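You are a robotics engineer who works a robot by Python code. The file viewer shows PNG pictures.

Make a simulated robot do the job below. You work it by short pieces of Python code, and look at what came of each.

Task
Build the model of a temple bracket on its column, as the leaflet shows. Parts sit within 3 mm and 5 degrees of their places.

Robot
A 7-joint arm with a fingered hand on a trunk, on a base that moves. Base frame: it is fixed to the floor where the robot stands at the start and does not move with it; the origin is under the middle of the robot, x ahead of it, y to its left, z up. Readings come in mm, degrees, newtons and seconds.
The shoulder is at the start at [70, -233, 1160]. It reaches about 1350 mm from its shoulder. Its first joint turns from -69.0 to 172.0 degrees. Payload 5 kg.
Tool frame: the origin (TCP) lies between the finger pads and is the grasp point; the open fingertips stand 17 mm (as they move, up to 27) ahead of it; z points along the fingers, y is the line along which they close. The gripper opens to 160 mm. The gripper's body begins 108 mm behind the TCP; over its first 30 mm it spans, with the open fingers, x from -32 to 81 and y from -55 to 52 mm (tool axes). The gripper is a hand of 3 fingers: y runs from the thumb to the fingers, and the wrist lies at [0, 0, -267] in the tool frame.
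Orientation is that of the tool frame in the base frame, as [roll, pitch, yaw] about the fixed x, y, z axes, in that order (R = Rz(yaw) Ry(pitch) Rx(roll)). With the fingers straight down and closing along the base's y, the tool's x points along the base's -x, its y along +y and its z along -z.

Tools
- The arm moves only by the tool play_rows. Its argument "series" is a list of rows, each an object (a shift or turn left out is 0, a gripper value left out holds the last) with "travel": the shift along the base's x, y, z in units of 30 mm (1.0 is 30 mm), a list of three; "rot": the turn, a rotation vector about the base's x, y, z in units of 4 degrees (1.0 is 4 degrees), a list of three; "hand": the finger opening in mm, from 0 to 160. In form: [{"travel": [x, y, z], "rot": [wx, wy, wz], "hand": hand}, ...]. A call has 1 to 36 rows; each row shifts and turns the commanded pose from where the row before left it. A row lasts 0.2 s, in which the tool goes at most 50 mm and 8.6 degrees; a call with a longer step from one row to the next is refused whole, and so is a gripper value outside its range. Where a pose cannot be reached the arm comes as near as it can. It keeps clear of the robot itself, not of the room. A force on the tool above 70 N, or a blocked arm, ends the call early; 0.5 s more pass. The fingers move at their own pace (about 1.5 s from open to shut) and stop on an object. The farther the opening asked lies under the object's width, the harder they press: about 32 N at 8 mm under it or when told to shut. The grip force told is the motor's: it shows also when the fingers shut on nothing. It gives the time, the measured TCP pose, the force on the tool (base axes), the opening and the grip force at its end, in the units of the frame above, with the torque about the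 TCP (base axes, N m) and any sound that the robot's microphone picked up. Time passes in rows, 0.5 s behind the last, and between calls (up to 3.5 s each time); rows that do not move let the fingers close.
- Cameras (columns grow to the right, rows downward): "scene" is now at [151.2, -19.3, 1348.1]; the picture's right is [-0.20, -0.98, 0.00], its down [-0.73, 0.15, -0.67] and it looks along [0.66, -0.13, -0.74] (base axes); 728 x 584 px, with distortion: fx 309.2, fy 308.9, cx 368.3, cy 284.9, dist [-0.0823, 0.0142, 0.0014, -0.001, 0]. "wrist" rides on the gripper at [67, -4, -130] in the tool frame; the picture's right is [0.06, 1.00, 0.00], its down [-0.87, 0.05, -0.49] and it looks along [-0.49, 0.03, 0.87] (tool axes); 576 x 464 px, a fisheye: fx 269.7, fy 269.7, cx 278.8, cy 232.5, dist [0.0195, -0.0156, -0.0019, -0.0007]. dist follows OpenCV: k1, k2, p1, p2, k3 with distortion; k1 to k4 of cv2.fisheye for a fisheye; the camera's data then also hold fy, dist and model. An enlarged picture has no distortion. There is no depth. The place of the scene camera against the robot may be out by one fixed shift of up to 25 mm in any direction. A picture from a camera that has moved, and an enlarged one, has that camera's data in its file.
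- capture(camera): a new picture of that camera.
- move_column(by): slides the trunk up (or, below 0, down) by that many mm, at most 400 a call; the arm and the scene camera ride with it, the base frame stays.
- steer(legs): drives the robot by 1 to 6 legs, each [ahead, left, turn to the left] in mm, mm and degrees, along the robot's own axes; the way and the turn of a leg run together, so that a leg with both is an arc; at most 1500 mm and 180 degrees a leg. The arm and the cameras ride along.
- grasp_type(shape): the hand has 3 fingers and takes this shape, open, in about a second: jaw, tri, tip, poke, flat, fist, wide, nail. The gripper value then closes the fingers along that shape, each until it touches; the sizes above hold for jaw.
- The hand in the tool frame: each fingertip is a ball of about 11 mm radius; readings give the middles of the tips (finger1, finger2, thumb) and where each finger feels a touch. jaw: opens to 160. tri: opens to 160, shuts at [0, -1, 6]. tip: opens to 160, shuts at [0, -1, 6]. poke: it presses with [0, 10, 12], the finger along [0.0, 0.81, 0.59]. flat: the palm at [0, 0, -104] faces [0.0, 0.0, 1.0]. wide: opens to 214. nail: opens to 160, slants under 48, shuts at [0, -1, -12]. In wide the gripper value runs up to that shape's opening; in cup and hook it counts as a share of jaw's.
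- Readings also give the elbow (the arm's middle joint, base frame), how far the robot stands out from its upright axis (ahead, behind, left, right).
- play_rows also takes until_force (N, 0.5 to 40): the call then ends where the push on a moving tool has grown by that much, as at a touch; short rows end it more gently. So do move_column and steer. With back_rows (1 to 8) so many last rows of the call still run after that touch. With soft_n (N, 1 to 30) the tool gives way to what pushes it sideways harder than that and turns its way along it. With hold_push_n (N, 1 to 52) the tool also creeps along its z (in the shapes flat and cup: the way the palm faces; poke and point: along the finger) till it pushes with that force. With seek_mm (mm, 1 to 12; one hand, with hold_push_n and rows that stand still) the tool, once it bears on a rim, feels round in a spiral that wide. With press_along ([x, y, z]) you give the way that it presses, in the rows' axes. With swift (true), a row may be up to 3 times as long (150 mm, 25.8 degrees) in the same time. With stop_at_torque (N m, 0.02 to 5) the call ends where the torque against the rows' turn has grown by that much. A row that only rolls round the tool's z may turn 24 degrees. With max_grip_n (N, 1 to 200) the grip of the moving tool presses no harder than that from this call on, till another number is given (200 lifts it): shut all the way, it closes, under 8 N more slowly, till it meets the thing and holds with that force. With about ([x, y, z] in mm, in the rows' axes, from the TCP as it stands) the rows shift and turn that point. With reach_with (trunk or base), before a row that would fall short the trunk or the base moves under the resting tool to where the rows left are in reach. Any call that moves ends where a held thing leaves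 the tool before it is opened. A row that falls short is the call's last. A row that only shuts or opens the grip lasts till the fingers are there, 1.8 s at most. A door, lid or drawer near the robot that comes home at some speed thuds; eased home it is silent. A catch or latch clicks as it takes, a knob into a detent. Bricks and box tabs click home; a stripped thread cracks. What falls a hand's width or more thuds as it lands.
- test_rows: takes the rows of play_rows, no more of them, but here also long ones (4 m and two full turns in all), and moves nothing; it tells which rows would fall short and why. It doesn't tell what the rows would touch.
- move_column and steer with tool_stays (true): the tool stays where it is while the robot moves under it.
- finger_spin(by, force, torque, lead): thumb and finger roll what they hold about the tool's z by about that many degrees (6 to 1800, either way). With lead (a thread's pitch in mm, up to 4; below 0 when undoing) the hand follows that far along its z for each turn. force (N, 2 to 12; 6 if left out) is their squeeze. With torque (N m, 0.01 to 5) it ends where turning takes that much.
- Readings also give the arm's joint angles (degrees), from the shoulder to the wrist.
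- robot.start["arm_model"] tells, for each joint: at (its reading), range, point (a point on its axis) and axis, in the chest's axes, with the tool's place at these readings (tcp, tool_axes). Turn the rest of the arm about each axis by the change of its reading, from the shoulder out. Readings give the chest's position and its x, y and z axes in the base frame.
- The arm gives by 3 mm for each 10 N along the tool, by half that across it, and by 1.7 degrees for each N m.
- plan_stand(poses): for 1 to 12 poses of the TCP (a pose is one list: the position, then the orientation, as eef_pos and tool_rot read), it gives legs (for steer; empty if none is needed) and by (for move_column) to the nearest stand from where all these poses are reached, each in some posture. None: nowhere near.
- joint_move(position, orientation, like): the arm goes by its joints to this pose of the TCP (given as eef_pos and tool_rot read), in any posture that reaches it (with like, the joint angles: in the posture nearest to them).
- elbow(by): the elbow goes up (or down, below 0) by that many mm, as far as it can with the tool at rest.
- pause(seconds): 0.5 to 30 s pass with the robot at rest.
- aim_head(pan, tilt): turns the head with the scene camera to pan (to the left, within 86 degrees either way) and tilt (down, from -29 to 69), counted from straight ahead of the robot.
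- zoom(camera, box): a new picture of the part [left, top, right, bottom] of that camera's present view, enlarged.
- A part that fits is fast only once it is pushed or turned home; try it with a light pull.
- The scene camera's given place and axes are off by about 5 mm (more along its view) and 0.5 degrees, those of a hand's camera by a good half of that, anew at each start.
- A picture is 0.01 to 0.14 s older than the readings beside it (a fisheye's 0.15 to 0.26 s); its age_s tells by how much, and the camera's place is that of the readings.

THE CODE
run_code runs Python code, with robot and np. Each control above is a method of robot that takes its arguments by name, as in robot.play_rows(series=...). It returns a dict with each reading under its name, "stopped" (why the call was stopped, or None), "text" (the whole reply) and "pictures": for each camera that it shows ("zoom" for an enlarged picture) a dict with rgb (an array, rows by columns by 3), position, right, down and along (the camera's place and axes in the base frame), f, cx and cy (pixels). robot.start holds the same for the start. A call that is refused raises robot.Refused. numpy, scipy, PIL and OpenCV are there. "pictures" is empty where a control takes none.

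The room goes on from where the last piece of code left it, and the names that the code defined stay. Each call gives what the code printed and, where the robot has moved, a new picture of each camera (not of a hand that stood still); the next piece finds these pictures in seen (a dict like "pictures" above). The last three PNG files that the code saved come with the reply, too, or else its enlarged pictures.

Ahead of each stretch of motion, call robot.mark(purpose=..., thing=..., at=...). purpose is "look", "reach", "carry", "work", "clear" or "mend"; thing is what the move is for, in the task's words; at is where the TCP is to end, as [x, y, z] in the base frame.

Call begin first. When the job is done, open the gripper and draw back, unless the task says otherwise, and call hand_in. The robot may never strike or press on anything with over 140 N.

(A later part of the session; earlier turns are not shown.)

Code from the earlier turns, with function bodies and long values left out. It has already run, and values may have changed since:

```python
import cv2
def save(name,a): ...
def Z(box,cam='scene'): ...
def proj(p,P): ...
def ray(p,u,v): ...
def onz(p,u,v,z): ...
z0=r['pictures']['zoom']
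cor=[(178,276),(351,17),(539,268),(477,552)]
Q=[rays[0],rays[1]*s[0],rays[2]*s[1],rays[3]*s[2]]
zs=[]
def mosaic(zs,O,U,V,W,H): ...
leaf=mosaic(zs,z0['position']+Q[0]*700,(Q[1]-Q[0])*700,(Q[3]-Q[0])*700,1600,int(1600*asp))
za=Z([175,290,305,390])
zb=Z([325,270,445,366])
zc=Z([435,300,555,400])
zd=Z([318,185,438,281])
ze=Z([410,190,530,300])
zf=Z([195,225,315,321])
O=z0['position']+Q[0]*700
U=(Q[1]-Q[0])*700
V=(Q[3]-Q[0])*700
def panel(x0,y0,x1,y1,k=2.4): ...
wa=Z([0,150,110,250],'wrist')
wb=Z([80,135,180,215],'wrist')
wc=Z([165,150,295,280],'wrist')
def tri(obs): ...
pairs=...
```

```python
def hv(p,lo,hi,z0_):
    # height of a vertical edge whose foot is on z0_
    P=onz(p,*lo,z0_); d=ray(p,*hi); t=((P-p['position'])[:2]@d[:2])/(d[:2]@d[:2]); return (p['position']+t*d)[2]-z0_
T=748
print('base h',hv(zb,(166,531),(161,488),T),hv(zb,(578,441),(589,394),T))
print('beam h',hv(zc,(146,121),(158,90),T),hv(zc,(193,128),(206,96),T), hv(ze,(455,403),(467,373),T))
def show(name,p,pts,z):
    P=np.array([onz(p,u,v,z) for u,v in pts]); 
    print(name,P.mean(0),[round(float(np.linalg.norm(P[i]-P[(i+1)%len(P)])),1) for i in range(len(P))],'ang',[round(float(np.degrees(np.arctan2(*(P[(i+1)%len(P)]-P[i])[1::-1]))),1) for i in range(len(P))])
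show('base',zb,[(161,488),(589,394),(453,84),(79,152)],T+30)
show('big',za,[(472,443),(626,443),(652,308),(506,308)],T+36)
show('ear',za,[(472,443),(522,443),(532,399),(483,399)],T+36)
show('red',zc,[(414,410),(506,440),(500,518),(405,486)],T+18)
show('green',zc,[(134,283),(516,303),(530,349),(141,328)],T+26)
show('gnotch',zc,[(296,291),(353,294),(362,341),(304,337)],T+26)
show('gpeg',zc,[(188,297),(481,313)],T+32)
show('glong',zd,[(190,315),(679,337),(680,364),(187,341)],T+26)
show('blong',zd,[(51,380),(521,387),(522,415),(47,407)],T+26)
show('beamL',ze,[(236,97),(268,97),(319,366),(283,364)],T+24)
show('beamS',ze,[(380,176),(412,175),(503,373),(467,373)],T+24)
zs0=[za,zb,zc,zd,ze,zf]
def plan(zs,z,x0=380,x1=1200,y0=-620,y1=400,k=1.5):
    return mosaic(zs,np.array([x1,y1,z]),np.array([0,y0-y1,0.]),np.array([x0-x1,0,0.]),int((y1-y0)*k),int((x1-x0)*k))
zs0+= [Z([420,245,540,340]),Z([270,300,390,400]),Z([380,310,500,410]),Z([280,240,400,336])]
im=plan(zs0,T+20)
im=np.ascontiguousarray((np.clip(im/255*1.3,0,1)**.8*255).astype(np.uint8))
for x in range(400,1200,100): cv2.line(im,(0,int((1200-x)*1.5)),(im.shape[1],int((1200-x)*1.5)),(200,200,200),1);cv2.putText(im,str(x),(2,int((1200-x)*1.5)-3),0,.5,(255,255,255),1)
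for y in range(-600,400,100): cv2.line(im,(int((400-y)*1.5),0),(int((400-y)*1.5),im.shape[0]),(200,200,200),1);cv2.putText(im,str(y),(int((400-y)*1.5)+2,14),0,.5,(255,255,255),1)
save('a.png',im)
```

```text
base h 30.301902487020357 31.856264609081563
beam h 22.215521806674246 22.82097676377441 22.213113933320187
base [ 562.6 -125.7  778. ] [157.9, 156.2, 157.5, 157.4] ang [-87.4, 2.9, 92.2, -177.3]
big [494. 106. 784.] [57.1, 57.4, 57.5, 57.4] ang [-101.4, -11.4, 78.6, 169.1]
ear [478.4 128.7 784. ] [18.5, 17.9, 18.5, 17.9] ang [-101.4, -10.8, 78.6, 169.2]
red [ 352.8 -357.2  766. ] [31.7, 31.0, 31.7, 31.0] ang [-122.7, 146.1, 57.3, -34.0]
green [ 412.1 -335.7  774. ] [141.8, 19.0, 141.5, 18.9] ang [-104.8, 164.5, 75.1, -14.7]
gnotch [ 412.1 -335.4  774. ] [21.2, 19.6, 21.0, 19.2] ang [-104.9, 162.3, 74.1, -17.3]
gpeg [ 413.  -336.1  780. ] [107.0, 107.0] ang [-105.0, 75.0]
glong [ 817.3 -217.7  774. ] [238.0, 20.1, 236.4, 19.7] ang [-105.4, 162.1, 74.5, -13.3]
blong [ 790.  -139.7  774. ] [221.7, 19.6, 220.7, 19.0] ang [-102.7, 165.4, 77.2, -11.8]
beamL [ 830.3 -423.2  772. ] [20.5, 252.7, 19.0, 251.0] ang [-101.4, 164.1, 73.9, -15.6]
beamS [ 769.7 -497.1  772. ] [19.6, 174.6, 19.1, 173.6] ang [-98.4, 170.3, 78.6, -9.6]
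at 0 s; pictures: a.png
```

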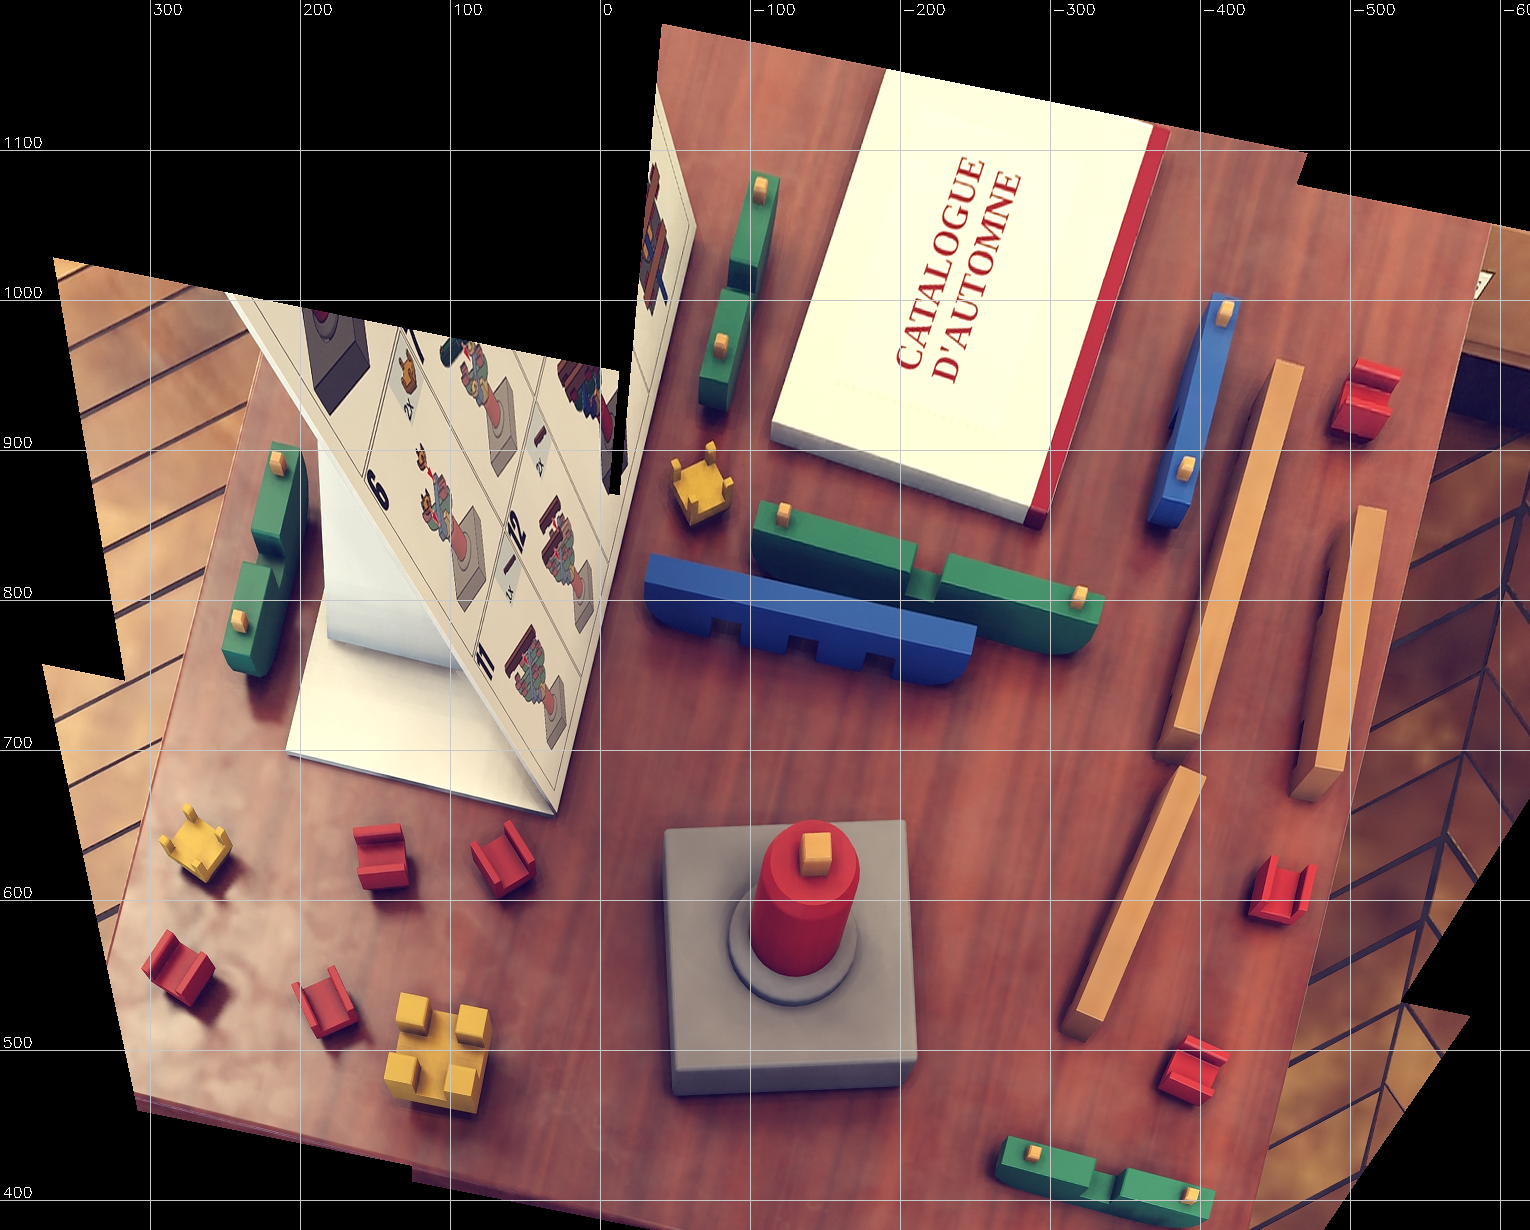

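```python
from scipy.spatial import ConvexHull
from scipy.spatial.transform import Rotation as Rot
from scipy.optimize import least_squares
from scipy.ndimage import map_coordinates, gaussian_filter
def fr(cx,cy,a0,b0,z0,a1,b1,z1):  # frustum with half sizes
    s=[(-1,-1),(1,-1),(1,1),(-1,1)]
    return np.array([[cx+i*a0,cy+j*b0,z0] for i,j in s]+[[cx+i*a1,cy+j*b1,z1] for i,j in s],float)
def bx(x0,x1,y0,y1,z0,z1): return fr((x0+x1)/2,(y0+y1)/2,abs(x1-x0)/2,abs(y1-y0)/2,z0,abs(x1-x0)/2,abs(y1-y0)/2,z1)
def prism(pts,w): return np.array([[x,s*w/2,z] for s in(-1,1) for x,z in pts],float)
def peg(x,y,z,w,h,c): return [fr(x,y,w/2,w/2,z,w/2,w/2,z+h-c),fr(x,y,w/2,w/2,z+h-c,w/2-c,w/2-c,z+h)]
D=dict(bW=157.5,bH=30,cH=92,cR=28.5,cr=23,cc=5,PW=16,PH=12,PC=1.5,
 gW=57.5,gB=42,gT=14,gF=24,gH=36,gS=20.8,
 rL=31.5,rW=31.5,rB=23,rT=7,rF=11,rH=18,rS=20.8,
 yW=31.5,yB=23,yT=7,yF=11,yH=18,yS=20.8,
 w=19.6,aH=26,aE=12,aC=22,aN=20.8,aD=13,sL=142,lL=238,uL=222,sp=53.5,lp=100.5,pw=8,ph=6,pc=1,
 mH=22.5,mL=252,mS=174,mN=33,mD=4)
def arm_end(d,L,x0):  # body from x0 to the end, curved below
    H,E,C=d['aH'],d['aE'],d['aC']
    return [(x0,0),(L/2-C,0),(L/2-C*.5,(H-E)*.2),(L/2-C*.15,(H-E)*.55),(L/2,H-E),(L/2,H),(x0,H)]
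def model(k,d):
    S=[]
    if k=='base':
        S=[bx(-d['bW']/2,d['bW']/2,-d['bW']/2,d['bW']/2,0,d['bH'])]+peg(0,0,d['cH'],d['PW'],d['PH'],d['PC'])
        a=np.arange(24)*np.pi/12
        S.append(np.array([[r*np.cos(t),r*np.sin(t),z] for r,z in((d['cR'],d['bH']),(d['cR'],d['cH']-d['cc']),(d['cr'],d['cH'])) for t in a]))
    elif k in('big','yel'):
        p='g' if k=='big' else 'y';W,B,Tt,F,H,s=[d[p+c] for c in 'WBTFHS']
        S=[fr(0,0,B/2,B/2,0,W/2,W/2,Tt),bx(-W/2,W/2,-W/2,W/2,Tt,F)]+[bx(i*s/2,i*W/2,j*s/2,j*W/2,F,H) for i in(-1,1) for j in(-1,1)]
    elif k=='red':
        L,W,B,Tt,F,H,s=[d['r'+c] for c in 'LWBTFHS']
        S=[fr(0,0,B/2+(L-W)/2,B/2,0,L/2,W/2,Tt),bx(-L/2,L/2,-W/2,W/2,Tt,F)]+[bx(-L/2,L/2,j*s/2,j*W/2,F,H) for j in(-1,1)]
    elif k in('gs','gl','bs','bl'):
        L={'gs':d['sL'],'gl':d['lL'],'bs':d['sL'],'bl':d['uL']}[k];w=d['w'];N=d['aN']/2;H=d['aH']
        x0=N+(d['sp'] if k=='bl' else 0)
        e=arm_end(d,L,x0)
        S=[prism(e,w),prism([(-x,z) for x,z in e],w)]
        if k[0]=='g': S.append(bx(-N,N,-w/2,w/2,0,H-d['aD']))
        else: S.append(bx(-N,N,-w/2,w/2,d['aD'],H))
        if k=='bl':
            for s in(-1,1): S+=[bx(s*N,s*(d['sp']-N),-w/2,w/2,0,H),bx(s*(d['sp']-N),s*(d['sp']+N),-w/2,w/2,d['aD'],H)]
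        else:
            for s in(-1,1): S+=peg(s*(d['lp'] if k=='gl' else d['sp']),0,H,d['pw'],d['ph'],d['pc'])
    elif k in('ml','ms'):
        L=d['mL'] if k=='ml' else d['mS'];p=d['lp'] if k=='ml' else d['sp'];w=d['w']/2;N=d['mN']/2
        S=[bx(-L/2,L/2,-w,w,d['mD'],d['mH']),bx(-p+N,p-N,-w,w,0,d['mD'])]+[bx(s*(p+N),s*L/2,-w,w,0,d['mD']) for s in(-1,1)]
    return S
def planes(S):
    out=[]
    for v in S:
        E=ConvexHull(v).equations;_,i=np.unique(np.round(E,4),axis=0,return_index=True);out.append(E[i])
    return out
def inside(PL,P):
    m=np.zeros(len(P),bool)
    for E in PL: m|=((P@E[:,:3].T+E[:,3])<=1e-9).all(1)
    return m
def samples(k,d,step=1.5):
    S=model(k,d);PL=planes(S);out=[];off=0;seenp=set()
    for si,(v,E) in enumerate(zip(S,PL)):
        on=np.abs(v@E[:,:3].T+E[:,3])<1e-3
        if len(v)<40:
          for i in range(len(v)):
            for j in range(i):
                if (on[i]&on[j]).sum()<2: continue
                e=v[j]-v[i];L=np.linalg.norm(e)
                if L<2.5: continue
                e=e/L;n=max(2,int(min(L/step,40)));t=(np.arange(n)+.5)/n;t=t[(t*L>.7)&((1-t)*L>.7)]
                a=np.cross(e,[.31,.53,.79]);a/=np.linalg.norm(a);b=np.cross(e,a)
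                th=np.arange(36)*np.pi/18+.013;C=.15*(np.outer(np.cos(th),a)+np.outer(np.sin(th),b))
                P=v[i]+np.outer(t*L,e)
                f=inside(PL,(P[:,None]+C).reshape(-1,3)).reshape(len(t),36).mean(1)
                for tt,ff,pp in zip(t,f,P):
                    key=tuple(np.round(pp,1))
                    if ff<.95 and abs(ff-.5)>.06 and key not in seenp: out.append((off+i,off+j,tt,abs(ff-.5)));seenp.add(key)
        off+=len(v)
    return np.array(out)
def spts(k,d,sm):
    V=np.vstack(model(k,d));a=V[sm[:,0].astype(int)];b=V[sm[:,1].astype(int)]
    e=b-a;return a+e*sm[:,2:3],e/np.linalg.norm(e,axis=1)[:,None]
def blocked(PL,P,c,eps=.35):
    Dv=c-P;Ln=np.linalg.norm(Dv,axis=1);Dv=Dv/Ln[:,None];m=np.zeros(len(P),bool)
    for E in PL:
        num=-(P@E[:,:3].T+E[:,3]+.03);den=Dv@E[:,:3].T
        with np.errstate(divide='ignore',invalid='ignore'): t=num/den
        lo=np.where(den<0,t,-1e9).max(1);hi=np.where(den>=0,t,1e9).min(1)
        m|=(np.maximum(lo,eps)<hi)
    return m
def TF(pose):  # x,y,z,yaw,(tilt x, tilt y in the part's axes)
    R=Rot.from_euler('z',pose[3],degrees=True).as_matrix()
    if len(pose)>4: R=R@Rot.from_rotvec(np.radians([pose[4],pose[5],0])).as_matrix()
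    return R,np.array(pose[:3],float)
_SM={}
def getsm(k):
    if k not in _SM: _SM[k]=samples(k,D)
    return _SM[k]
def vis(p,k,pose,others=(),d=None):
    d=d or D;sm=getsm(k);P,e=spts(k,d,sm);R,t=TF(pose)
    m=~blocked(planes(model(k,d)),P,R.T@(p['position']-t))
    W=P@R.T+t
    for k2,p2 in others:
        R2,t2=TF(p2);m&=~blocked(planes(model(k2,d)),(W-t2)@R2,R2.T@(p['position']-t2))
    uv=proj(p,W);h,w=p['rgb'].shape[:2]
    m&=(uv[:,0]>3)&(uv[:,0]<w-4)&(uv[:,1]>3)&(uv[:,1]<h-4)&((W-p['position'])@p['along']>10)
    return sm[m],W[m],e[m]@R.T
def bright(im): return np.ascontiguousarray((np.clip(im/255*1.15,0,1)**.75*255).astype(np.uint8))
def draw(p,items,k=2,crop=True,pad=25,size=None,extra=()):
    uvs=[proj(p,vis(p,kk,po,[o for o in list(items)+list(extra) if o[1] is not po])[1]) for kk,po in items];al=np.vstack(uvs)
    h,w=p['rgb'].shape[:2];x0,y0,x1,y1=0,0,w,h
    if crop and len(al): x0,y0=np.maximum(al.min(0)-pad,0).astype(int);x1,y1=np.minimum(al.max(0)+pad,[w,h]).astype(int)
    if size: k=size/max(x1-x0,y1-y0)
    im=cv2.resize(bright(p['rgb'][y0:y1,x0:x1]),None,fx=k,fy=k,interpolation=cv2.INTER_CUBIC)
    for u,v in al: cv2.circle(im,(int(((u-x0+.5)*k-.5)*16),int(((v-y0+.5)*k-.5)*16)),16,(0,255,255),-1,cv2.LINE_AA,4)
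    return im
def tile(ims,n=3):
    rows=[]
    for i in range(0,len(ims),n):
        g=ims[i:i+n];h=max(a.shape[0] for a in g);rows.append(np.hstack([np.pad(a,((0,h-a.shape[0]),(0,4),(0,0))) for a in g]))
    w=max(a.shape[1] for a in rows);return np.vstack([np.pad(a,((0,4),(0,w-a.shape[1]),(0,0))) for a in rows])
def ZP(P,cam='scene',half=None,ref=None):
    ref=ref or (seen[cam] if 'seen' in globals() and seen and cam in seen else robot.start['pictures'][cam])
    u,v=proj(ref,P)[0];h,w=ref['rgb'].shape[:2]
    a=half or (60 if cam=='scene' else 40);b=a*.8 if cam=='scene' else a
    return Z([max(0,u-a),max(0,v-b),min(w,u+a),min(h,v+b)],cam)
parts={'base':['base',[562.6,-125.7,T,2.6]],'big':['big',[494,106,T,-11.3]],
'r1':['red',[631,146,T,95]],'r2':['red',[631,64,T,28]],'r3':['red',[532,183,T,22]],'r4':['red',[555,281,T,-34]],
'r5':['red',[352.8,-357.2,T,-33]],'r6':['red',[488,-396,T,63]],'r7':['red',[612,-457,T,-18]],'r8':['red',[938,-513,T,75]],
'y1':['yel',[638,270,T,-35]],'y2':['yel',[880,-68,T,25]],
'g1':['gs',[412.1,-335.7,T,75]],'g2':['gs',[830,226,T,-13]],'g3':['gs',[1005,-93,T,-14]],'gl':['gl',[817.3,-217.7,T,74.5]],
'bs':['bs',[928,-399,T,-14]],'bl':['bl',[790,-139.7,T,77.2]],
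'ml':['ml',[830.3,-423.2,T,-16]],'m1':['ms',[769.7,-497.1,T,-9.3]],'m2':['ms',[600,-358,T,-22]]}
S0={n:ZP(np.array(po[:3])+[0,0,50 if n=='base' else 12]) for n,(k,po) in parts.items()}
save('a.png',tile([draw(S0[n],[parts[n]],size=400) for n in ['big','r1','r2','r3','r4','r5','r6','r7','r8','y1','y2','base']],4))
save('b.png',tile([draw(S0[n],[parts[n]],size=560) for n in ['g1','gl','bl','g2','g3','bs','ml','m1','m2']],3))
```

```text
at 0 s; pictures: a.png, b.png
```

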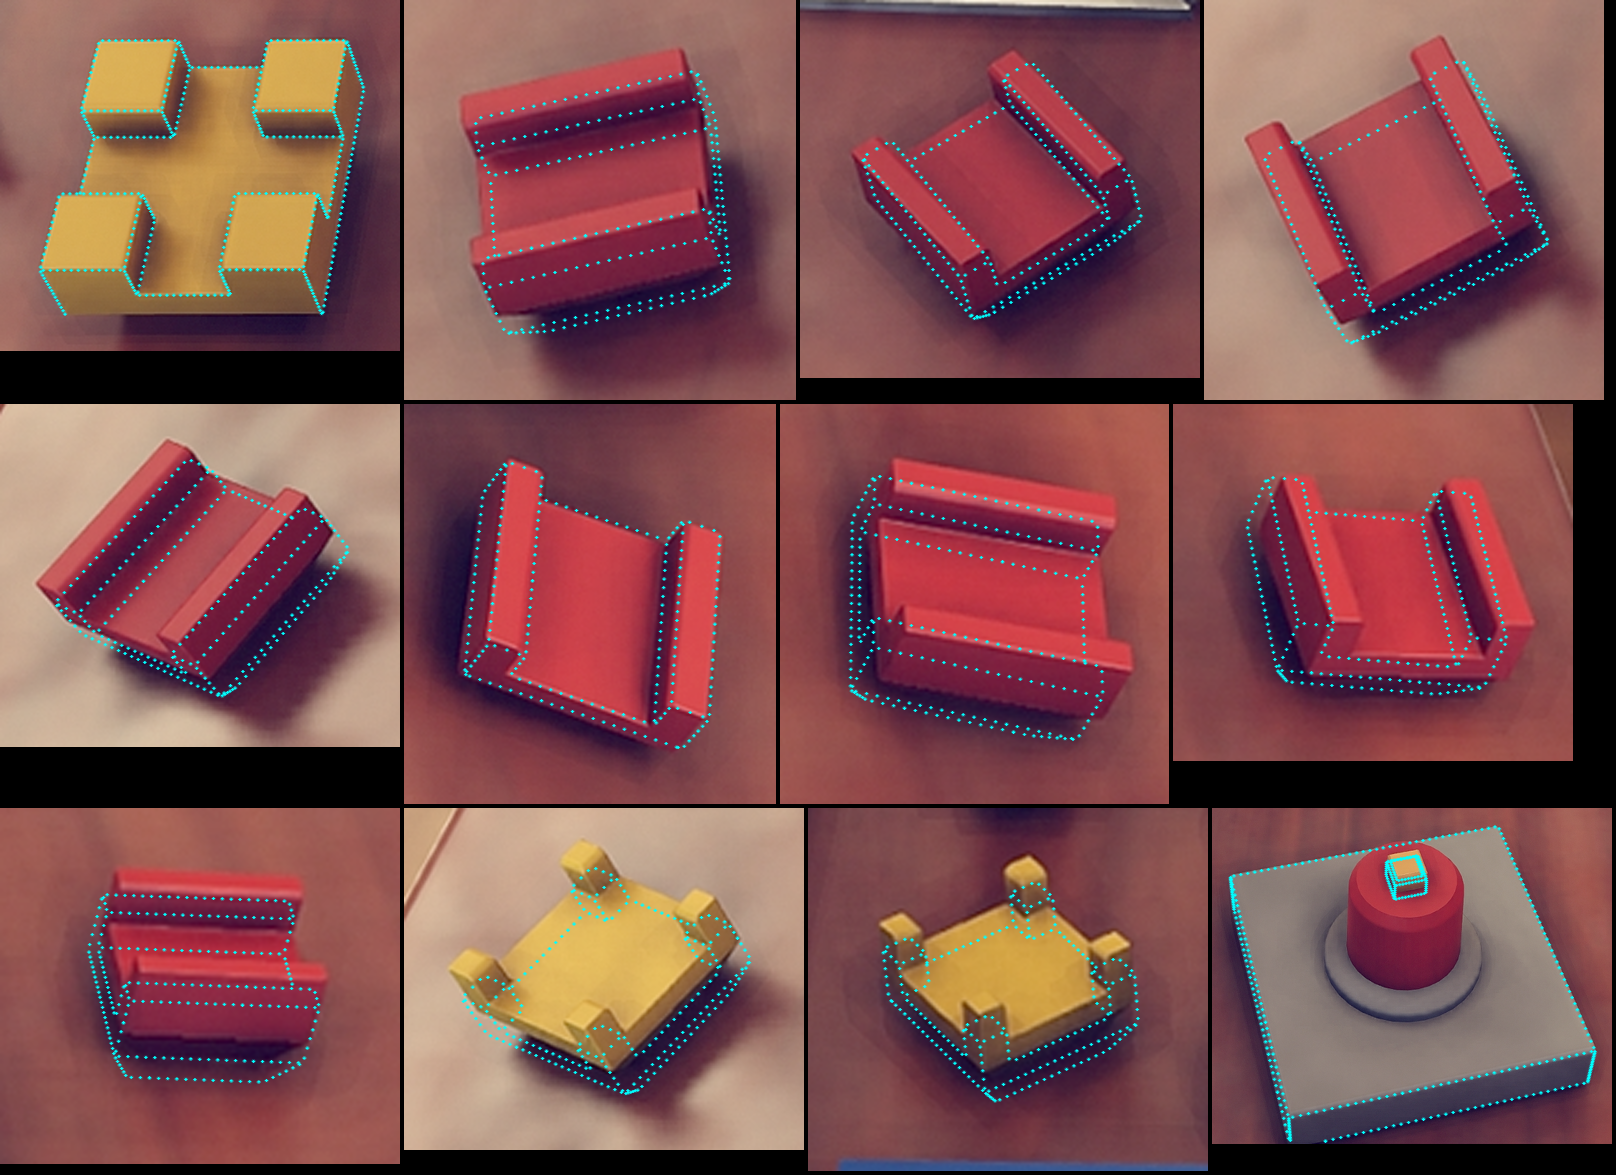

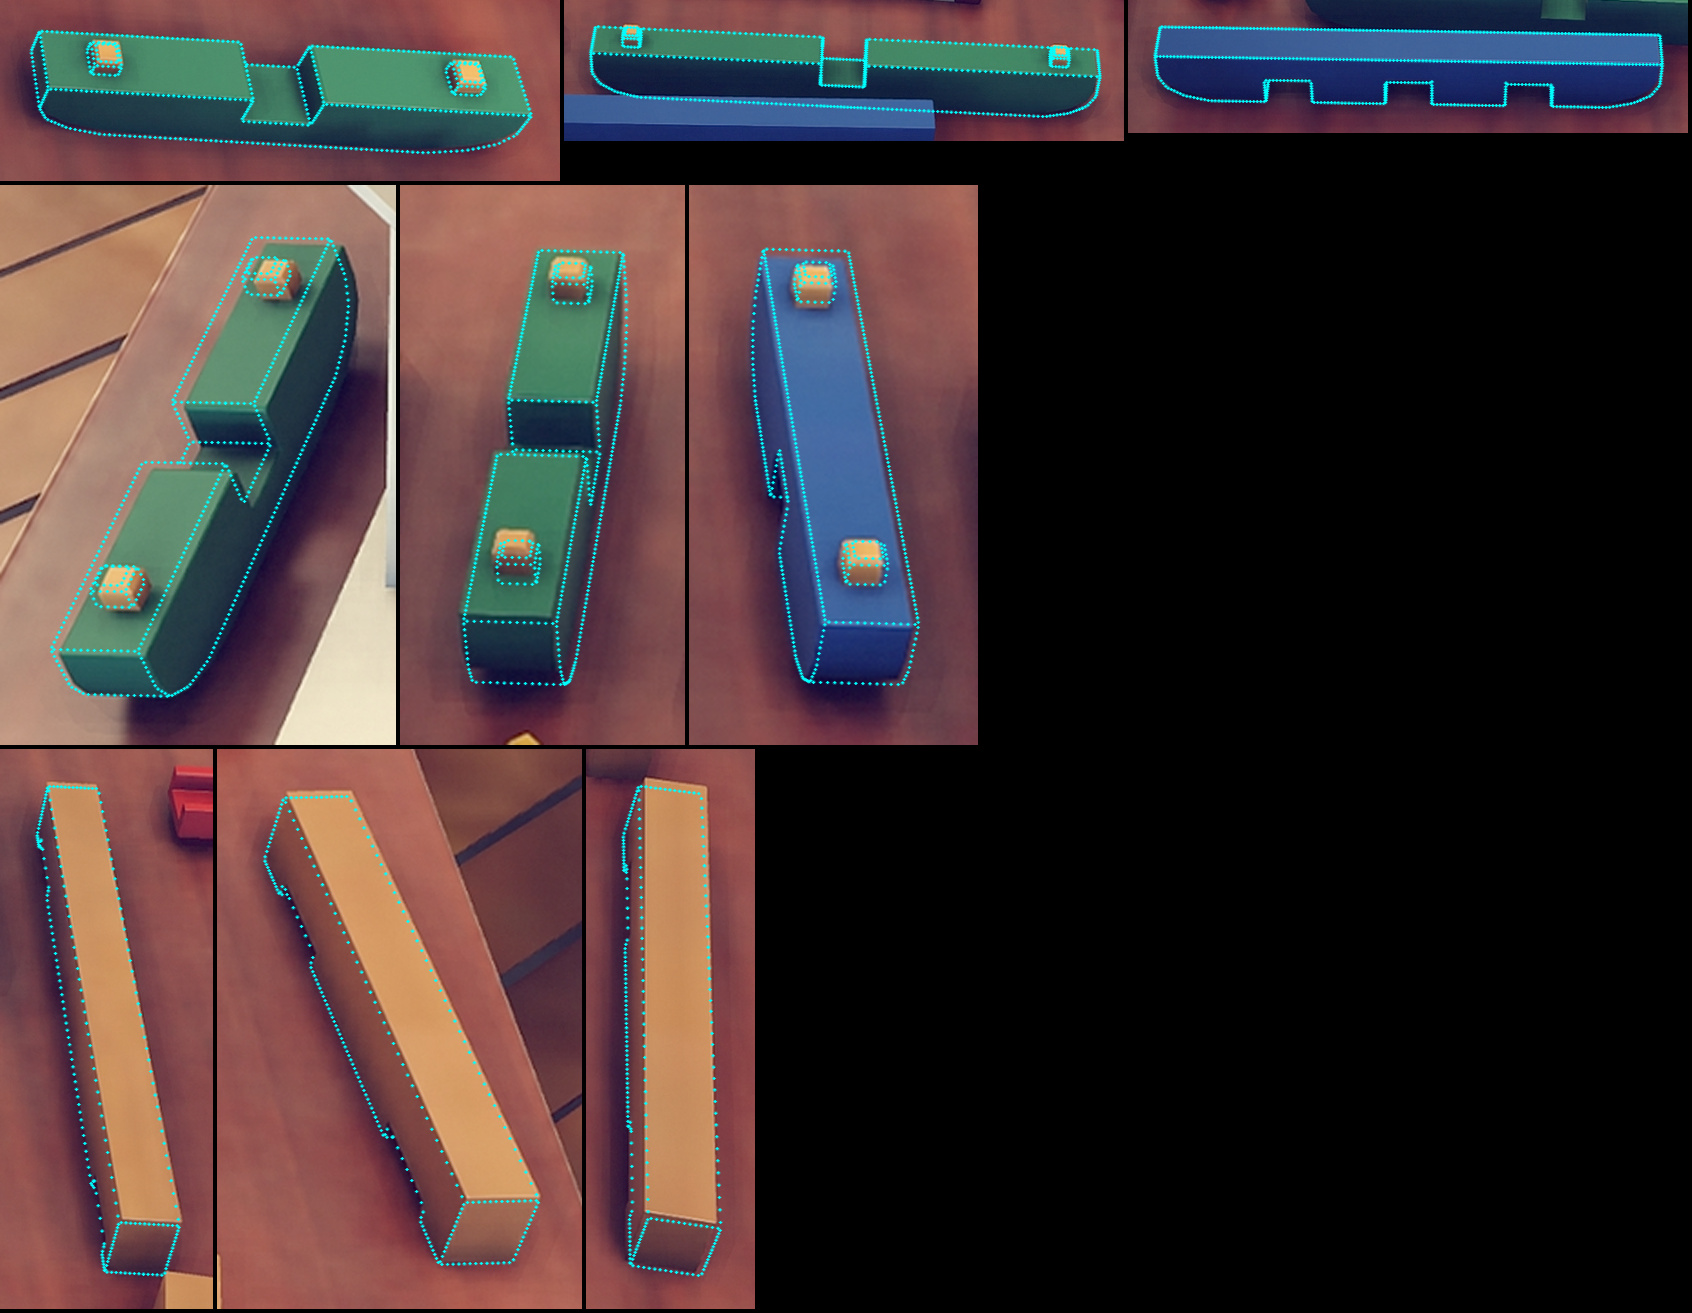

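```python
import time
def prep(p):
    if 'g' not in p:
        im=(p['rgb'].astype(np.float32)/255)**.75*255
        im=cv2.GaussianBlur(im,(0,0),1.0)
        p['g']=(cv2.Sobel(im,cv2.CV_32F,1,0,ksize=3)/8,cv2.Sobel(im,cv2.CV_32F,0,1,ksize=3)/8)
    return p['g']
def gat(p,X,Y,n):
    gx,gy=prep(p);X=X.astype(np.float32);Y=Y.astype(np.float32)
    a=cv2.remap(gx,X,Y,cv2.INTER_LINEAR);b=cv2.remap(gy,X,Y,cv2.INTER_LINEAR)
    return a*n[:,None,0:1]+b*n[:,None,1:2]
def normals(p,W,e):
    uv=proj(p,W);t=proj(p,W+e*.2)-uv;L=np.linalg.norm(t,axis=1);t/=L[:,None]+1e-9
    return uv,t,np.c_[-t[:,1],t[:,0]]
def match(p,W,e,R,thr=1.6):
    uv,t,n=normals(p,W,e);s=np.arange(-R,R+.01,.5)
    G=0
    for o in(-2,0,2): G=G+gat(p,uv[:,0:1]+n[:,0:1]*s+o*t[:,0:1],uv[:,1:2]+n[:,1:2]*s+o*t[:,1:2],n)/3
    g=np.linalg.norm(G,axis=2)
    lm=np.zeros_like(g,bool);lm[:,1:-1]=(g[:,1:-1]>=g[:,:-2])&(g[:,1:-1]>g[:,2:])&(g[:,1:-1]>thr)
    sc=np.where(lm,np.minimum(g,25)**.7*np.exp(-.5*(s/(R*.55))**2),0);j=sc.argmax(1);i=np.arange(len(j));ok=sc[i,j]>0
    j=np.clip(j,1,len(s)-2);a,b,c=g[i,j-1],g[i,j],g[i,j+1]
    dd=s[j]+.5*np.clip(.5*(a-c)/np.minimum(a-2*b+c,-1e-6),-1,1)
    q=uv+n*dd[:,None]
    if p.get('mask') is not None:
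        h,w=p['mask'].shape
        ok&=~p['mask'][np.clip(uv[:,1].astype(int),0,h-1),np.clip(uv[:,0].astype(int),0,w-1)]
    return ok,q,n,np.sqrt(np.minimum(b,8)/8)
def coarse(p,k,pose,rng=6,st=.6,yaws=(0,),others=()):
    best=(-1,None)
    for dy in yaws:
        po=list(pose);po[3]+=dy
        sm,W,e=vis(p,k,po,others);uv,t,n=normals(p,W,e)
        if p.get('mask') is not None:
            m=~p['mask'][uv[:,1].astype(int),uv[:,0].astype(int)];W,uv,n=W[m],uv[m],n[m]
        Jx=proj(p,W+[1,0,0])-uv;Jy=proj(p,W+[0,1,0])-uv
        a,b=[x.ravel() for x in np.meshgrid(np.arange(-rng,rng+.01,st),np.arange(-rng,rng+.01,st))]
        g=np.linalg.norm(gat(p,uv[:,0:1]+Jx[:,0:1]*a+Jy[:,0:1]*b,uv[:,1:2]+Jx[:,1:2]*a+Jy[:,1:2]*b,n),axis=2)
        sc=np.sqrt(np.minimum(g,15)).mean(0);i=sc.argmax()
        if sc[i]>best[0]: po[0]+=a[i];po[1]+=b[i];best=(sc[i],po)
    return best[1]
def solve(X,free,obs,cam,posef,Rs=(6,4,3,2.5),prior=None,verbose=True):
    """X: dict of numbers (sizes included); obs: (picture, kind, name, others); cam(p,X), posef(name,X)"""
    X=dict(X);X0=dict(X);prior=prior or {}
    for R in Rs:
        M=[]
        for p,k,nm,oth in obs:
            pc=cam(p,X);po=posef(nm,X);sm,W,e=vis(pc,k,po,oth,X)
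            if len(W)<3: continue
            prep(p);pc['g']=p['g'];ok,q,n,w=match(pc,W,e,R)
            M.append((p,k,nm,sm[ok],q[ok],n[ok],w[ok],spts(k,X,sm[ok])[0]))
        def one(m,X,dims):
            p,k,nm,sm,q,n,w,P=m
            if dims: P=spts(k,X,sm)[0]
            Rm,t=TF(posef(nm,X));return ((proj(cam(p,X),P@Rm.T+t)-q)*n).sum(1)*w
        dims=any(f in D for f in free)
        for it in range(3):
            r0=[one(m,X,dims) for m in M];r=np.concatenate(r0);J=np.zeros((len(r),len(free)));of=np.cumsum([0]+[len(a) for a in r0])
            for j,f in enumerate(free):
                X2=dict(X);X2[f]+=.01
                for mi,m in enumerate(M):
                    if ':' in f and f.split(':')[0] not in(m[2],m[0].get('id'),m[0].get('cam')) and f[0]!='*': continue
                    J[of[mi]:of[mi+1],j]=(one(m,X2,dims)-r0[mi])/.01
            c=max(.7,R/4);w=1/(1+(r/c)**2)/8   # neighbours are not independent
            Hs=(J*w[:,None]).T@J;g=(J*w[:,None]).T@r
            for j,f in enumerate(free):
                mu,sg=prior.get(f,(X0[f],20));Hs[j,j]+=1/sg**2;g[j]+=(X[f]-mu)/sg**2
            dx=-np.linalg.solve(Hs,g)
            for j,f in enumerate(free): X[f]+=dx[j]
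    X['_sd']=dict(zip(free,np.sqrt(np.diag(np.linalg.inv(Hs)))));X['_r']=[float(np.median(np.abs(a))) if len(a) else -1 for a in r0];X['_n']=[len(a) for a in r0]
    if verbose: print('n',len(r),'median px %.2f'%np.median(np.abs(r)))
    return X
for n,(k,po) in parts.items():
    parts[n][1]=coarse(S0[n],k,po,rng=7,yaws=(-4,-2,0,2,4) if k in('red','yel') else (-.6,0,.6))
X=dict(D);X['T']=T
for n,(k,po) in parts.items(): X[n+':x'],X[n+':y'],X[n+':a']=po[0],po[1],po[3]
for c in('scene','wrist'):
    for a in('dx','dy','dz','rx','ry','rz'): X[c+':'+a]=0.
def cam(p,X):
    c=p['cam'];q={k:v for k,v in p.items()}
    d=np.array([X[c+':dx'],X[c+':dy'],X[c+':dz']]);w=np.array([X[c+':rx'],X[c+':ry'],X[c+':rz']])
    if c=='wrist': d=p['Rt']@d;w=p['Rt']@w
    i=p.get('id')
    if i and i+':dx' in X:
        d=d+[X[i+':dx'],X[i+':dy'],X[i+':dz']];w=w+[X[i+':rx'],X[i+':ry'],X[i+':rz']]
    R=Rot.from_rotvec(np.radians(w)).as_matrix()
    q['position']=p['position']+d
    A=np.array([p['right'],p['down'],p['along']]);u,_,vt=np.linalg.svd(A);A=u@vt
    q['right'],q['down'],q['along']=A@R.T
    return q
def posef(n,X): return [X[n+':x'],X[n+':y'],X['T'],X[n+':a']]
for n in S0: S0[n]['cam']='scene'
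obs0=[(S0[n],parts[n][0],n,[tuple(parts['bl'])] if n=='gl' else []) for n in parts]
pf=[n+':'+a for n in parts for a in 'xya']
df=['bW','bH','cH','PW','PH','gW','gT','gF','gS','rL','rW','rT','rF','rS','yW','yT','yF','yS','w','aH','aE','aN','aD','sL','lL','uL','sp','lp','pw','ph','mH','mL','mS','mN','mD']
t0=time.time()
X=solve(X,pf,obs0,cam,posef,Rs=(5,3))
X=solve(X,pf+df+['scene:rx','scene:ry'],obs0,cam,posef,Rs=(5,3,2.5),prior={f:(D[f],2) for f in df})
print(time.time()-t0,{f:round(X[f],2) for f in df+['scene:rx','scene:ry']})
def commit(X):
    for f in D: D[f]=X[f]
    for n in parts: 
        if n+':x' in X: parts[n][1]=posef(n,X)
commit(X)
save('a.png',tile([draw(cam(S0[n],X),[parts[n]],size=400) for n in ['big','r1','r2','r3','r4','r5','r6','r7','r8','y1','y2','base']],4))
save('b.png',tile([draw(cam(S0[n],X),[parts[n]],size=560) for n in ['g1','gl','bl','g2','g3','bs','ml','m1','m2']],3))
```

```text
n 6639 median px 0.47
n 6635 median px 0.26
2.5993099212646484 {'bW': np.float64(159.41), 'bH': np.float64(29.06), 'cH': np.float64(91.79), 'PW': np.float64(15.94), 'PH': np.float64(12.29), 'gW': np.float64(57.32), 'gT': np.float64(14.82), 'gF': np.float64(24.26), 'gS': np.float64(20.62), 'rL': np.float64(31.61), 'rW': np.float64(31.67), 'rT': np.float64(5.54), 'rF': np.float64(10.3), 'rS': np.float64(20.74), 'yW': np.float64(31.67), 'yT': np.float64(5.49), 'yF': np.float64(10.09), 'yS': np.float64(20.7), 'w': np.float64(19.56), 'aH': np.float64(25.2), 'aE': np.float64(9.13), 'aN': np.float64(20.76), 'aD': np.float64(13.12), 'sL': np.float64(142.17), 'lL': np.float64(237.51), 'uL': np.float64(221.91), 'sp': np.float64(53.52), 'lp': np.float64(101.05), 'pw': np.float64(7.89), 'ph': np.float64(6.9), 'mH': np.float64(23.04), 'mL': np.float64(254.7), 'mS': np.float64(177.03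), 'mN': np.float64(33.21), 'mD': np.float64(3.78), 'scene:rx': np.float64(-0.24), 'scene:ry': np.float64(-0.1)}
at 0 s; pictures: a.png, b.png
```

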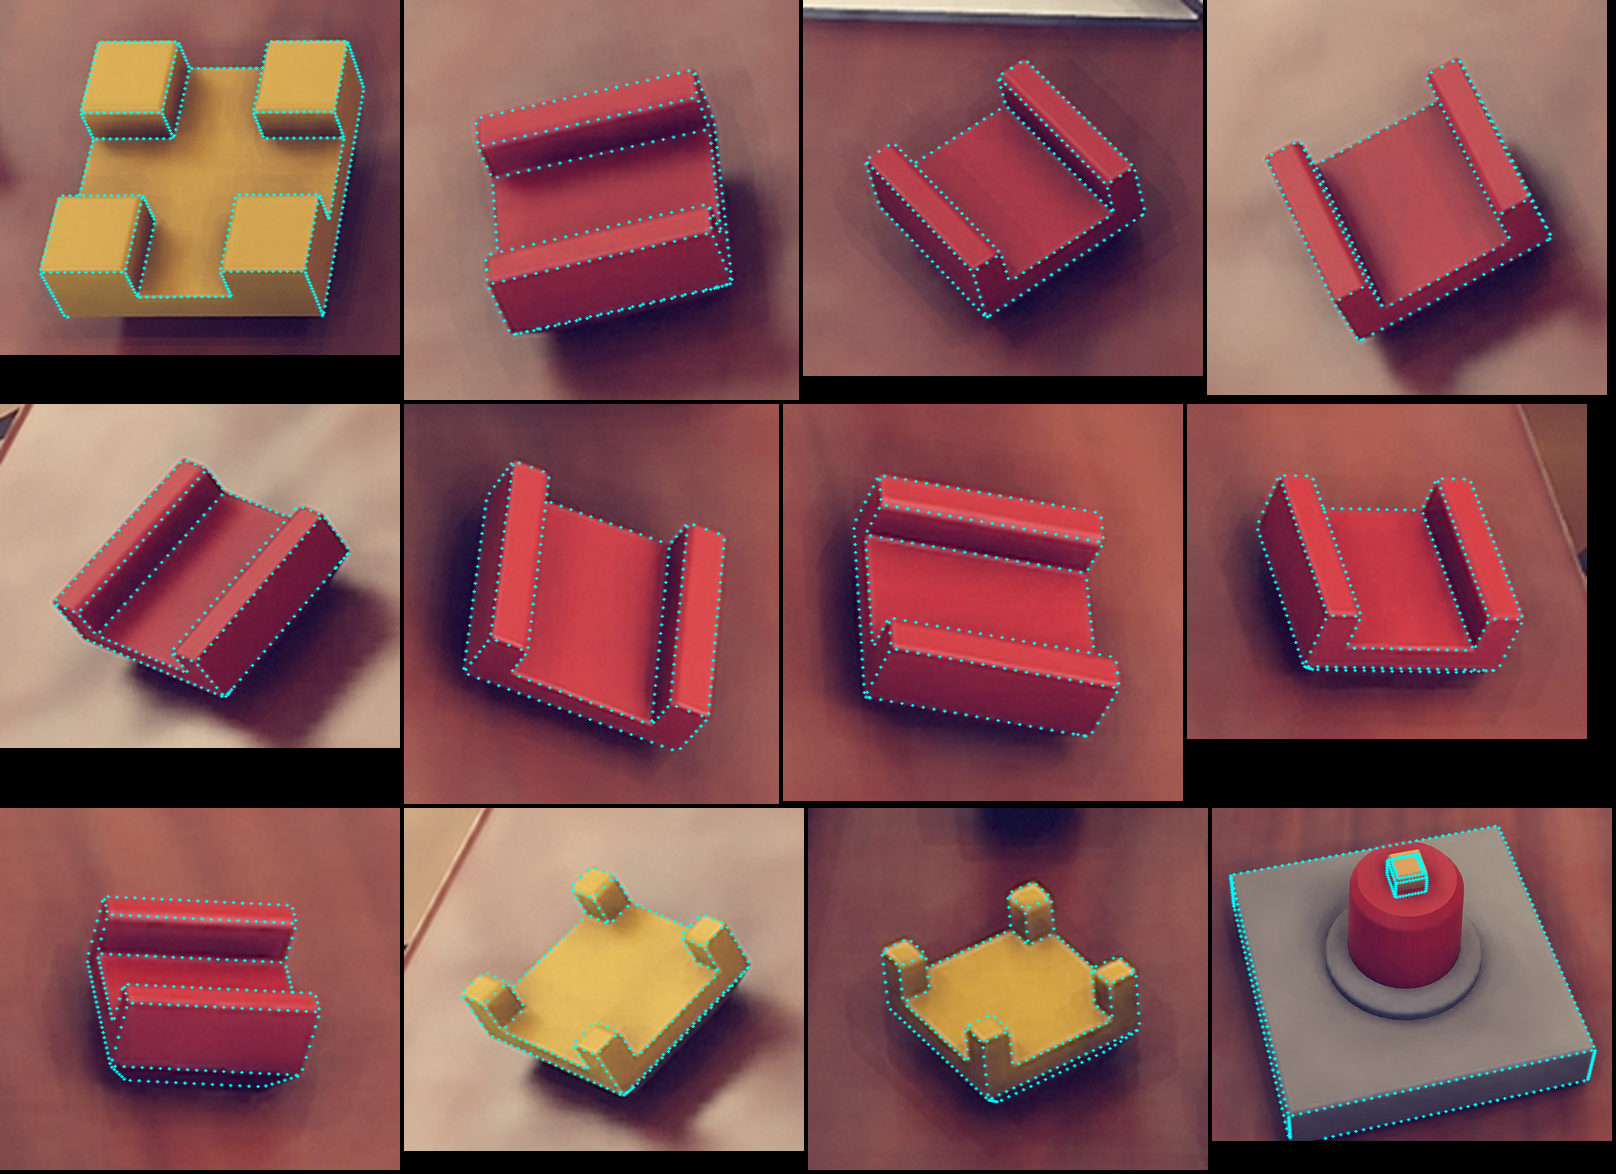

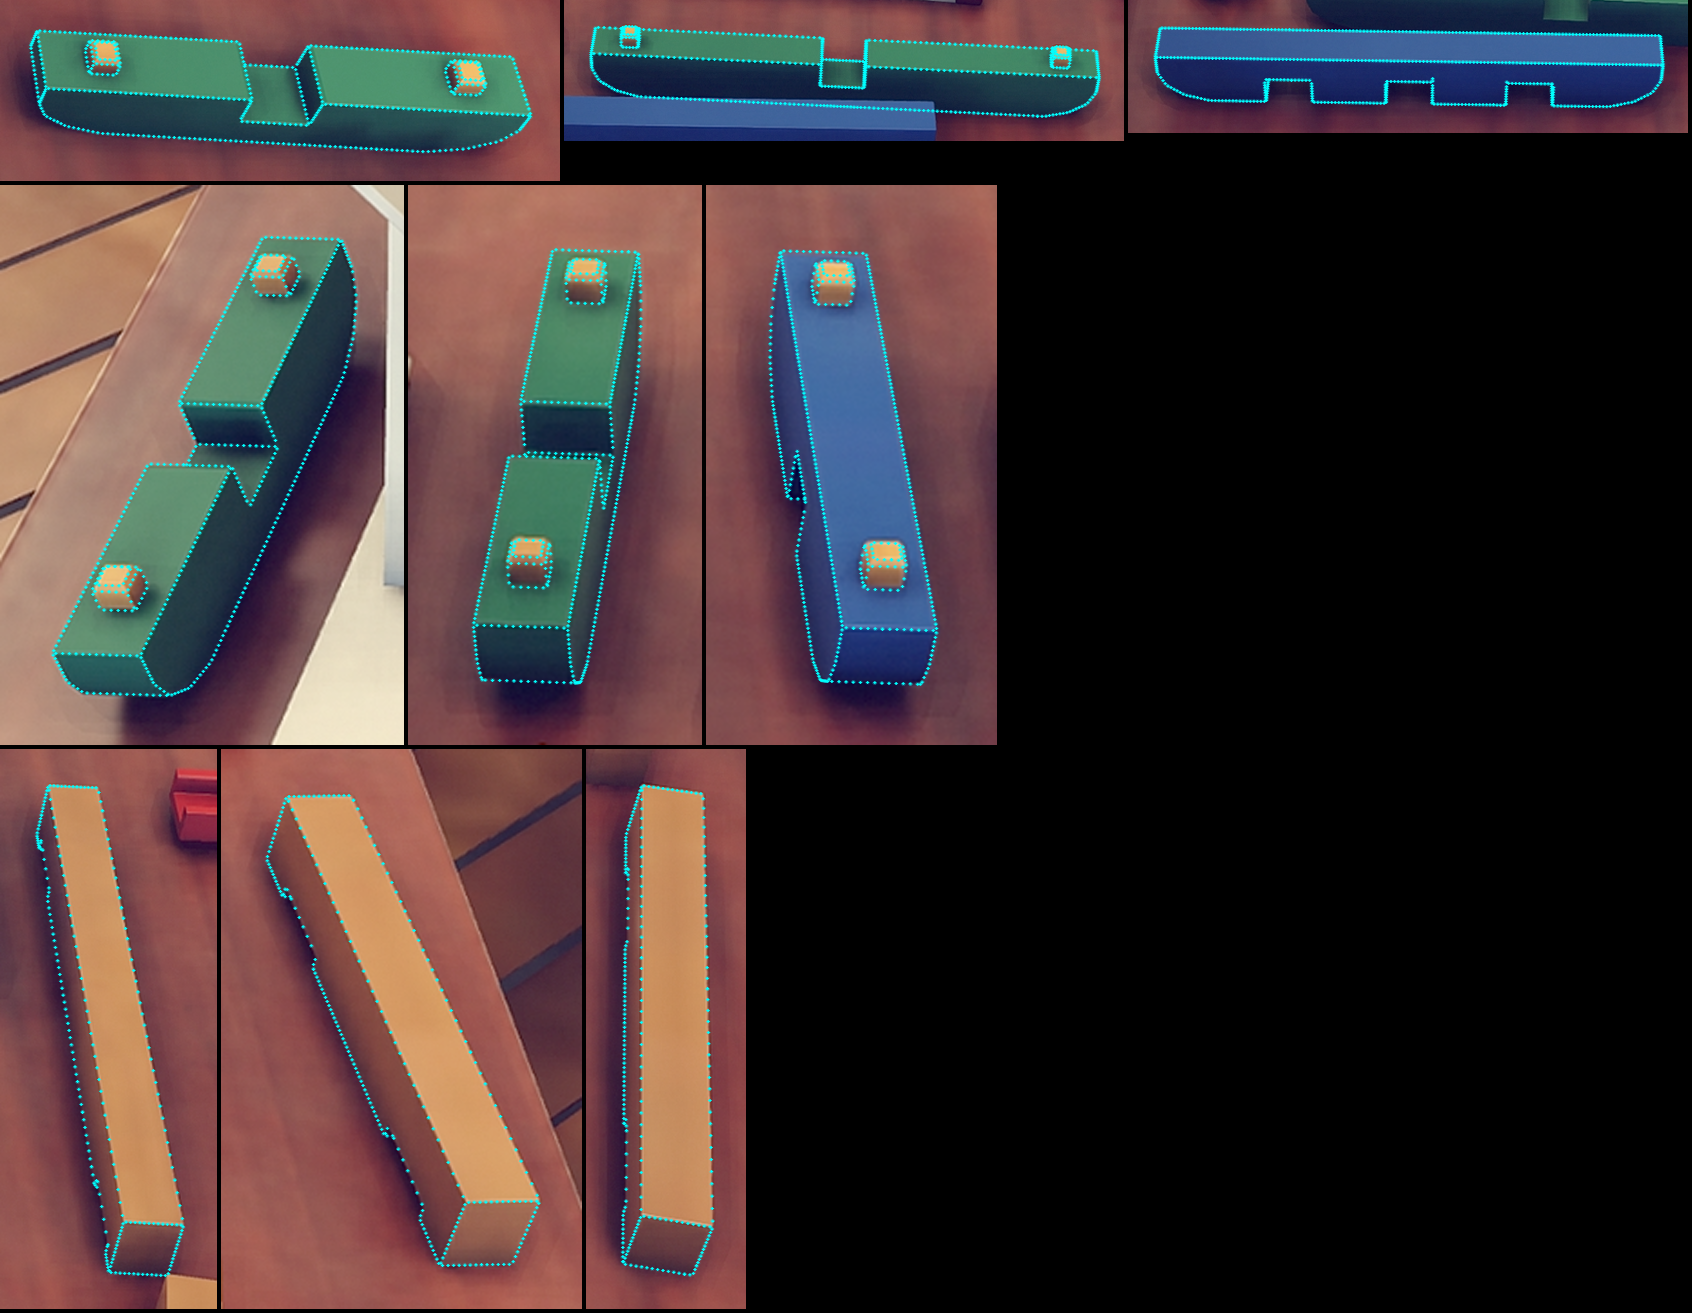

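```python
z0['cam']='scene';zc0=cam(z0,X)
rays=[ray(zc0,*c) for c in cor]
BL=onz(zc0,*cor[3],T+2);BR=onz(zc0,*cor[2],T+2)
e=(BR-BL)/np.linalg.norm(BR-BL)
# top corners: square to the bottom edge
def top(r,B): t=((B-zc0['position'])@e)/(r@e);return zc0['position']+t*r
TL,TR=top(rays[0],BL),top(rays[1],BR)
print(BL,BR,TL,TR,np.linalg.norm(BR-BL),np.linalg.norm(TL-BL),np.linalg.norm(TR-BR))
nl=np.array([-e[1],e[0],0]);print('top offs',(TL-BL)@nl,(TR-BL)@nl)
for n,(k,po) in parts.items(): print(n,np.array(po),'along %.0f off %.0f'%((np.array(po[:3])-BL)@e,(np.array(po[:3])-BL)@nl))
def Rdown(a): return Rot.from_euler('xyz',[180,0,180+a],degrees=True)
def Rof(r): return Rot.from_euler('xyz',r['tool_rot'],degrees=True)
st=robot.start
def row(dp,dr,h=None):
    o={'travel':[float(x) for x in np.array(dp)/30],'rot':[float(x) for x in np.degrees(dr)/4]}
    if h is not None:o['hand']=float(h)
    return o
p0=np.array(st['eef_pos'])
for name,P,a in [('big',[494,106,774],-11),('col',[567,-126,900],3),('col90',[567,-126,900],93),('col-90',[567,-126,900],-87),('g3',[1005,-93,774],-14),('r8',[940,-513,770],75),('r8',[940,-513,770],-105),('r5',[353,-357,770],-33),('g2',[830,226,774],-13)]:
    r=robot.test_rows(series=[row(np.array(P)-p0+[0,0,100],[0,0,np.radians(a)]),row([0,0,-100],[0,0,0])])
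    print(name,a,r['text'])
```

```text
[676.3  27.4 750. ] [1078.1  -68.8  750. ] [ 711.4  173.8 1008.6] [1112.6   75.2 1010.1] 413.10733474133855 299.24810816165297 299.25092361930115
top offs 150.49835440767816 148.03981626197722
base [ 565.1 -128.4  748.     2.6] along -72 off -177
big [494.9 103.5 748.  -11. ] along -194 off 32
r1 [636.6 145.6 748.   95.9] along -66 off 106
r2 [634.9  62.9 748.   31.9] along -49 off 25
r3 [537.6 183.1 748.   24.2] along -171 off 119
r4 [560.5 282.  748.  -32.8] along -172 off 221
r5 [ 354.6 -360.6  748.   -34.5] along -223 off -452
r6 [ 493.  -405.1  748.    66.1] along -78 off -463
r7 [ 616.1 -465.5  748.   -12.8] along 56 off -493
r8 [ 950.8 -523.5  748.    74.1] along 395 off -472
y1 [645.5 270.6 748.  -35.8] along -87 off 229
y2 [890.3 -70.8 748.   26.3] along 231 off -46
g1 [ 414.6 -339.7  748.    75.1] along -169 off -418
g2 [829.7 221.4 748.  -13.6] along 104 off 224
g3 [1011.4  -95.2  748.   -14.2] along 354 off -41
gl [ 822.  -220.9  748.    74.7] along 199 off -208
bs [ 932.7 -402.4  748.   -14. ] along 349 off -358
bl [ 794.2 -142.3  748.    77.5] along 154 off -138
ml [ 836.1 -428.3  748.   -15.7] along 261 off -406
m1 [ 775.6 -503.3  748.    -9.6] along 220 off -493
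m2 [ 604.6 -362.9  748.   -23. ] along 21 off -396
big -11 every row is in reach
fingertips at the last pose, as now bent (base frame): [[496.0, 197.0, 768.0], [525.0, 192.0, 768.0], [476.0, 16.0, 770.0]]
col 3 every row is in reach
fingertips at the last pose, as now bent (base frame): [[547.0, -37.0, 894.0], [577.0, -35.0, 894.0], [571.0, -218.0, 896.0]]
col90 93 every row is in reach
fingertips at the last pose, as now bent (base frame): [[477.0, -146.0, 894.0], [476.0, -116.0, 894.0], [658.0, -121.0, 896.0]]
col-90 -87 would fall short: row 1, 2 (row 1: joint 5, 7 at its end (1 is at the shoulder); short by 75.0 mm and 13.0 degrees; the last pose is in reach with the trunk moved by -250.0 mm; with reach_with the robot looks for a place from which the rows are in reach)
fingertips at the last pose, as now bent (base frame): [[655.0, -106.0, 894.0], [657.0, -136.0, 894.0], [475.0, -131.0, 896.0]]
g3 -14 every row is in reach
fingertips at the last pose, as now bent (base frame): [[1012.0, -2.0, 768.0], [1041.0, -9.0, 768.0], [982.0, -182.0, 770.0]]
r8 75 every row is in reach
fingertips at the last pose, as now bent (base frame): [[849.0, -504.0, 764.0], [856.0, -475.0, 764.0], [1028.0, -537.0, 766.0]]
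r8 -105 every row is in reach
fingertips at the last pose, as now bent (base frame): [[1030.0, -522.0, 764.0], [1022.0, -551.0, 764.0], [851.0, -489.0, 766.0]]
r5 -33 would fall short: row 1, 2 (row 1: joint 4 at its end (1 is at the shoulder); short by 369.0 mm and 16.0 degrees; the last pose is in reach with the trunk moved by 150.0 mm; with reach_with the robot looks for a place from which the rows are in reach)
fingertips at the last pose, as now bent (base frame): [[389.0, -273.0, 764.0], [414.0, -290.0, 764.0], [302.0, -434.0, 766.0]]
g2 -13 every row is in reach
fingertips at the last pose, as now bent (base frame): [[835.0, 317.0, 768.0], [864.0, 310.0, 768.0], [809.0, 136.0, 770.0]]
at 0 s; pictures: scene, wrist
```

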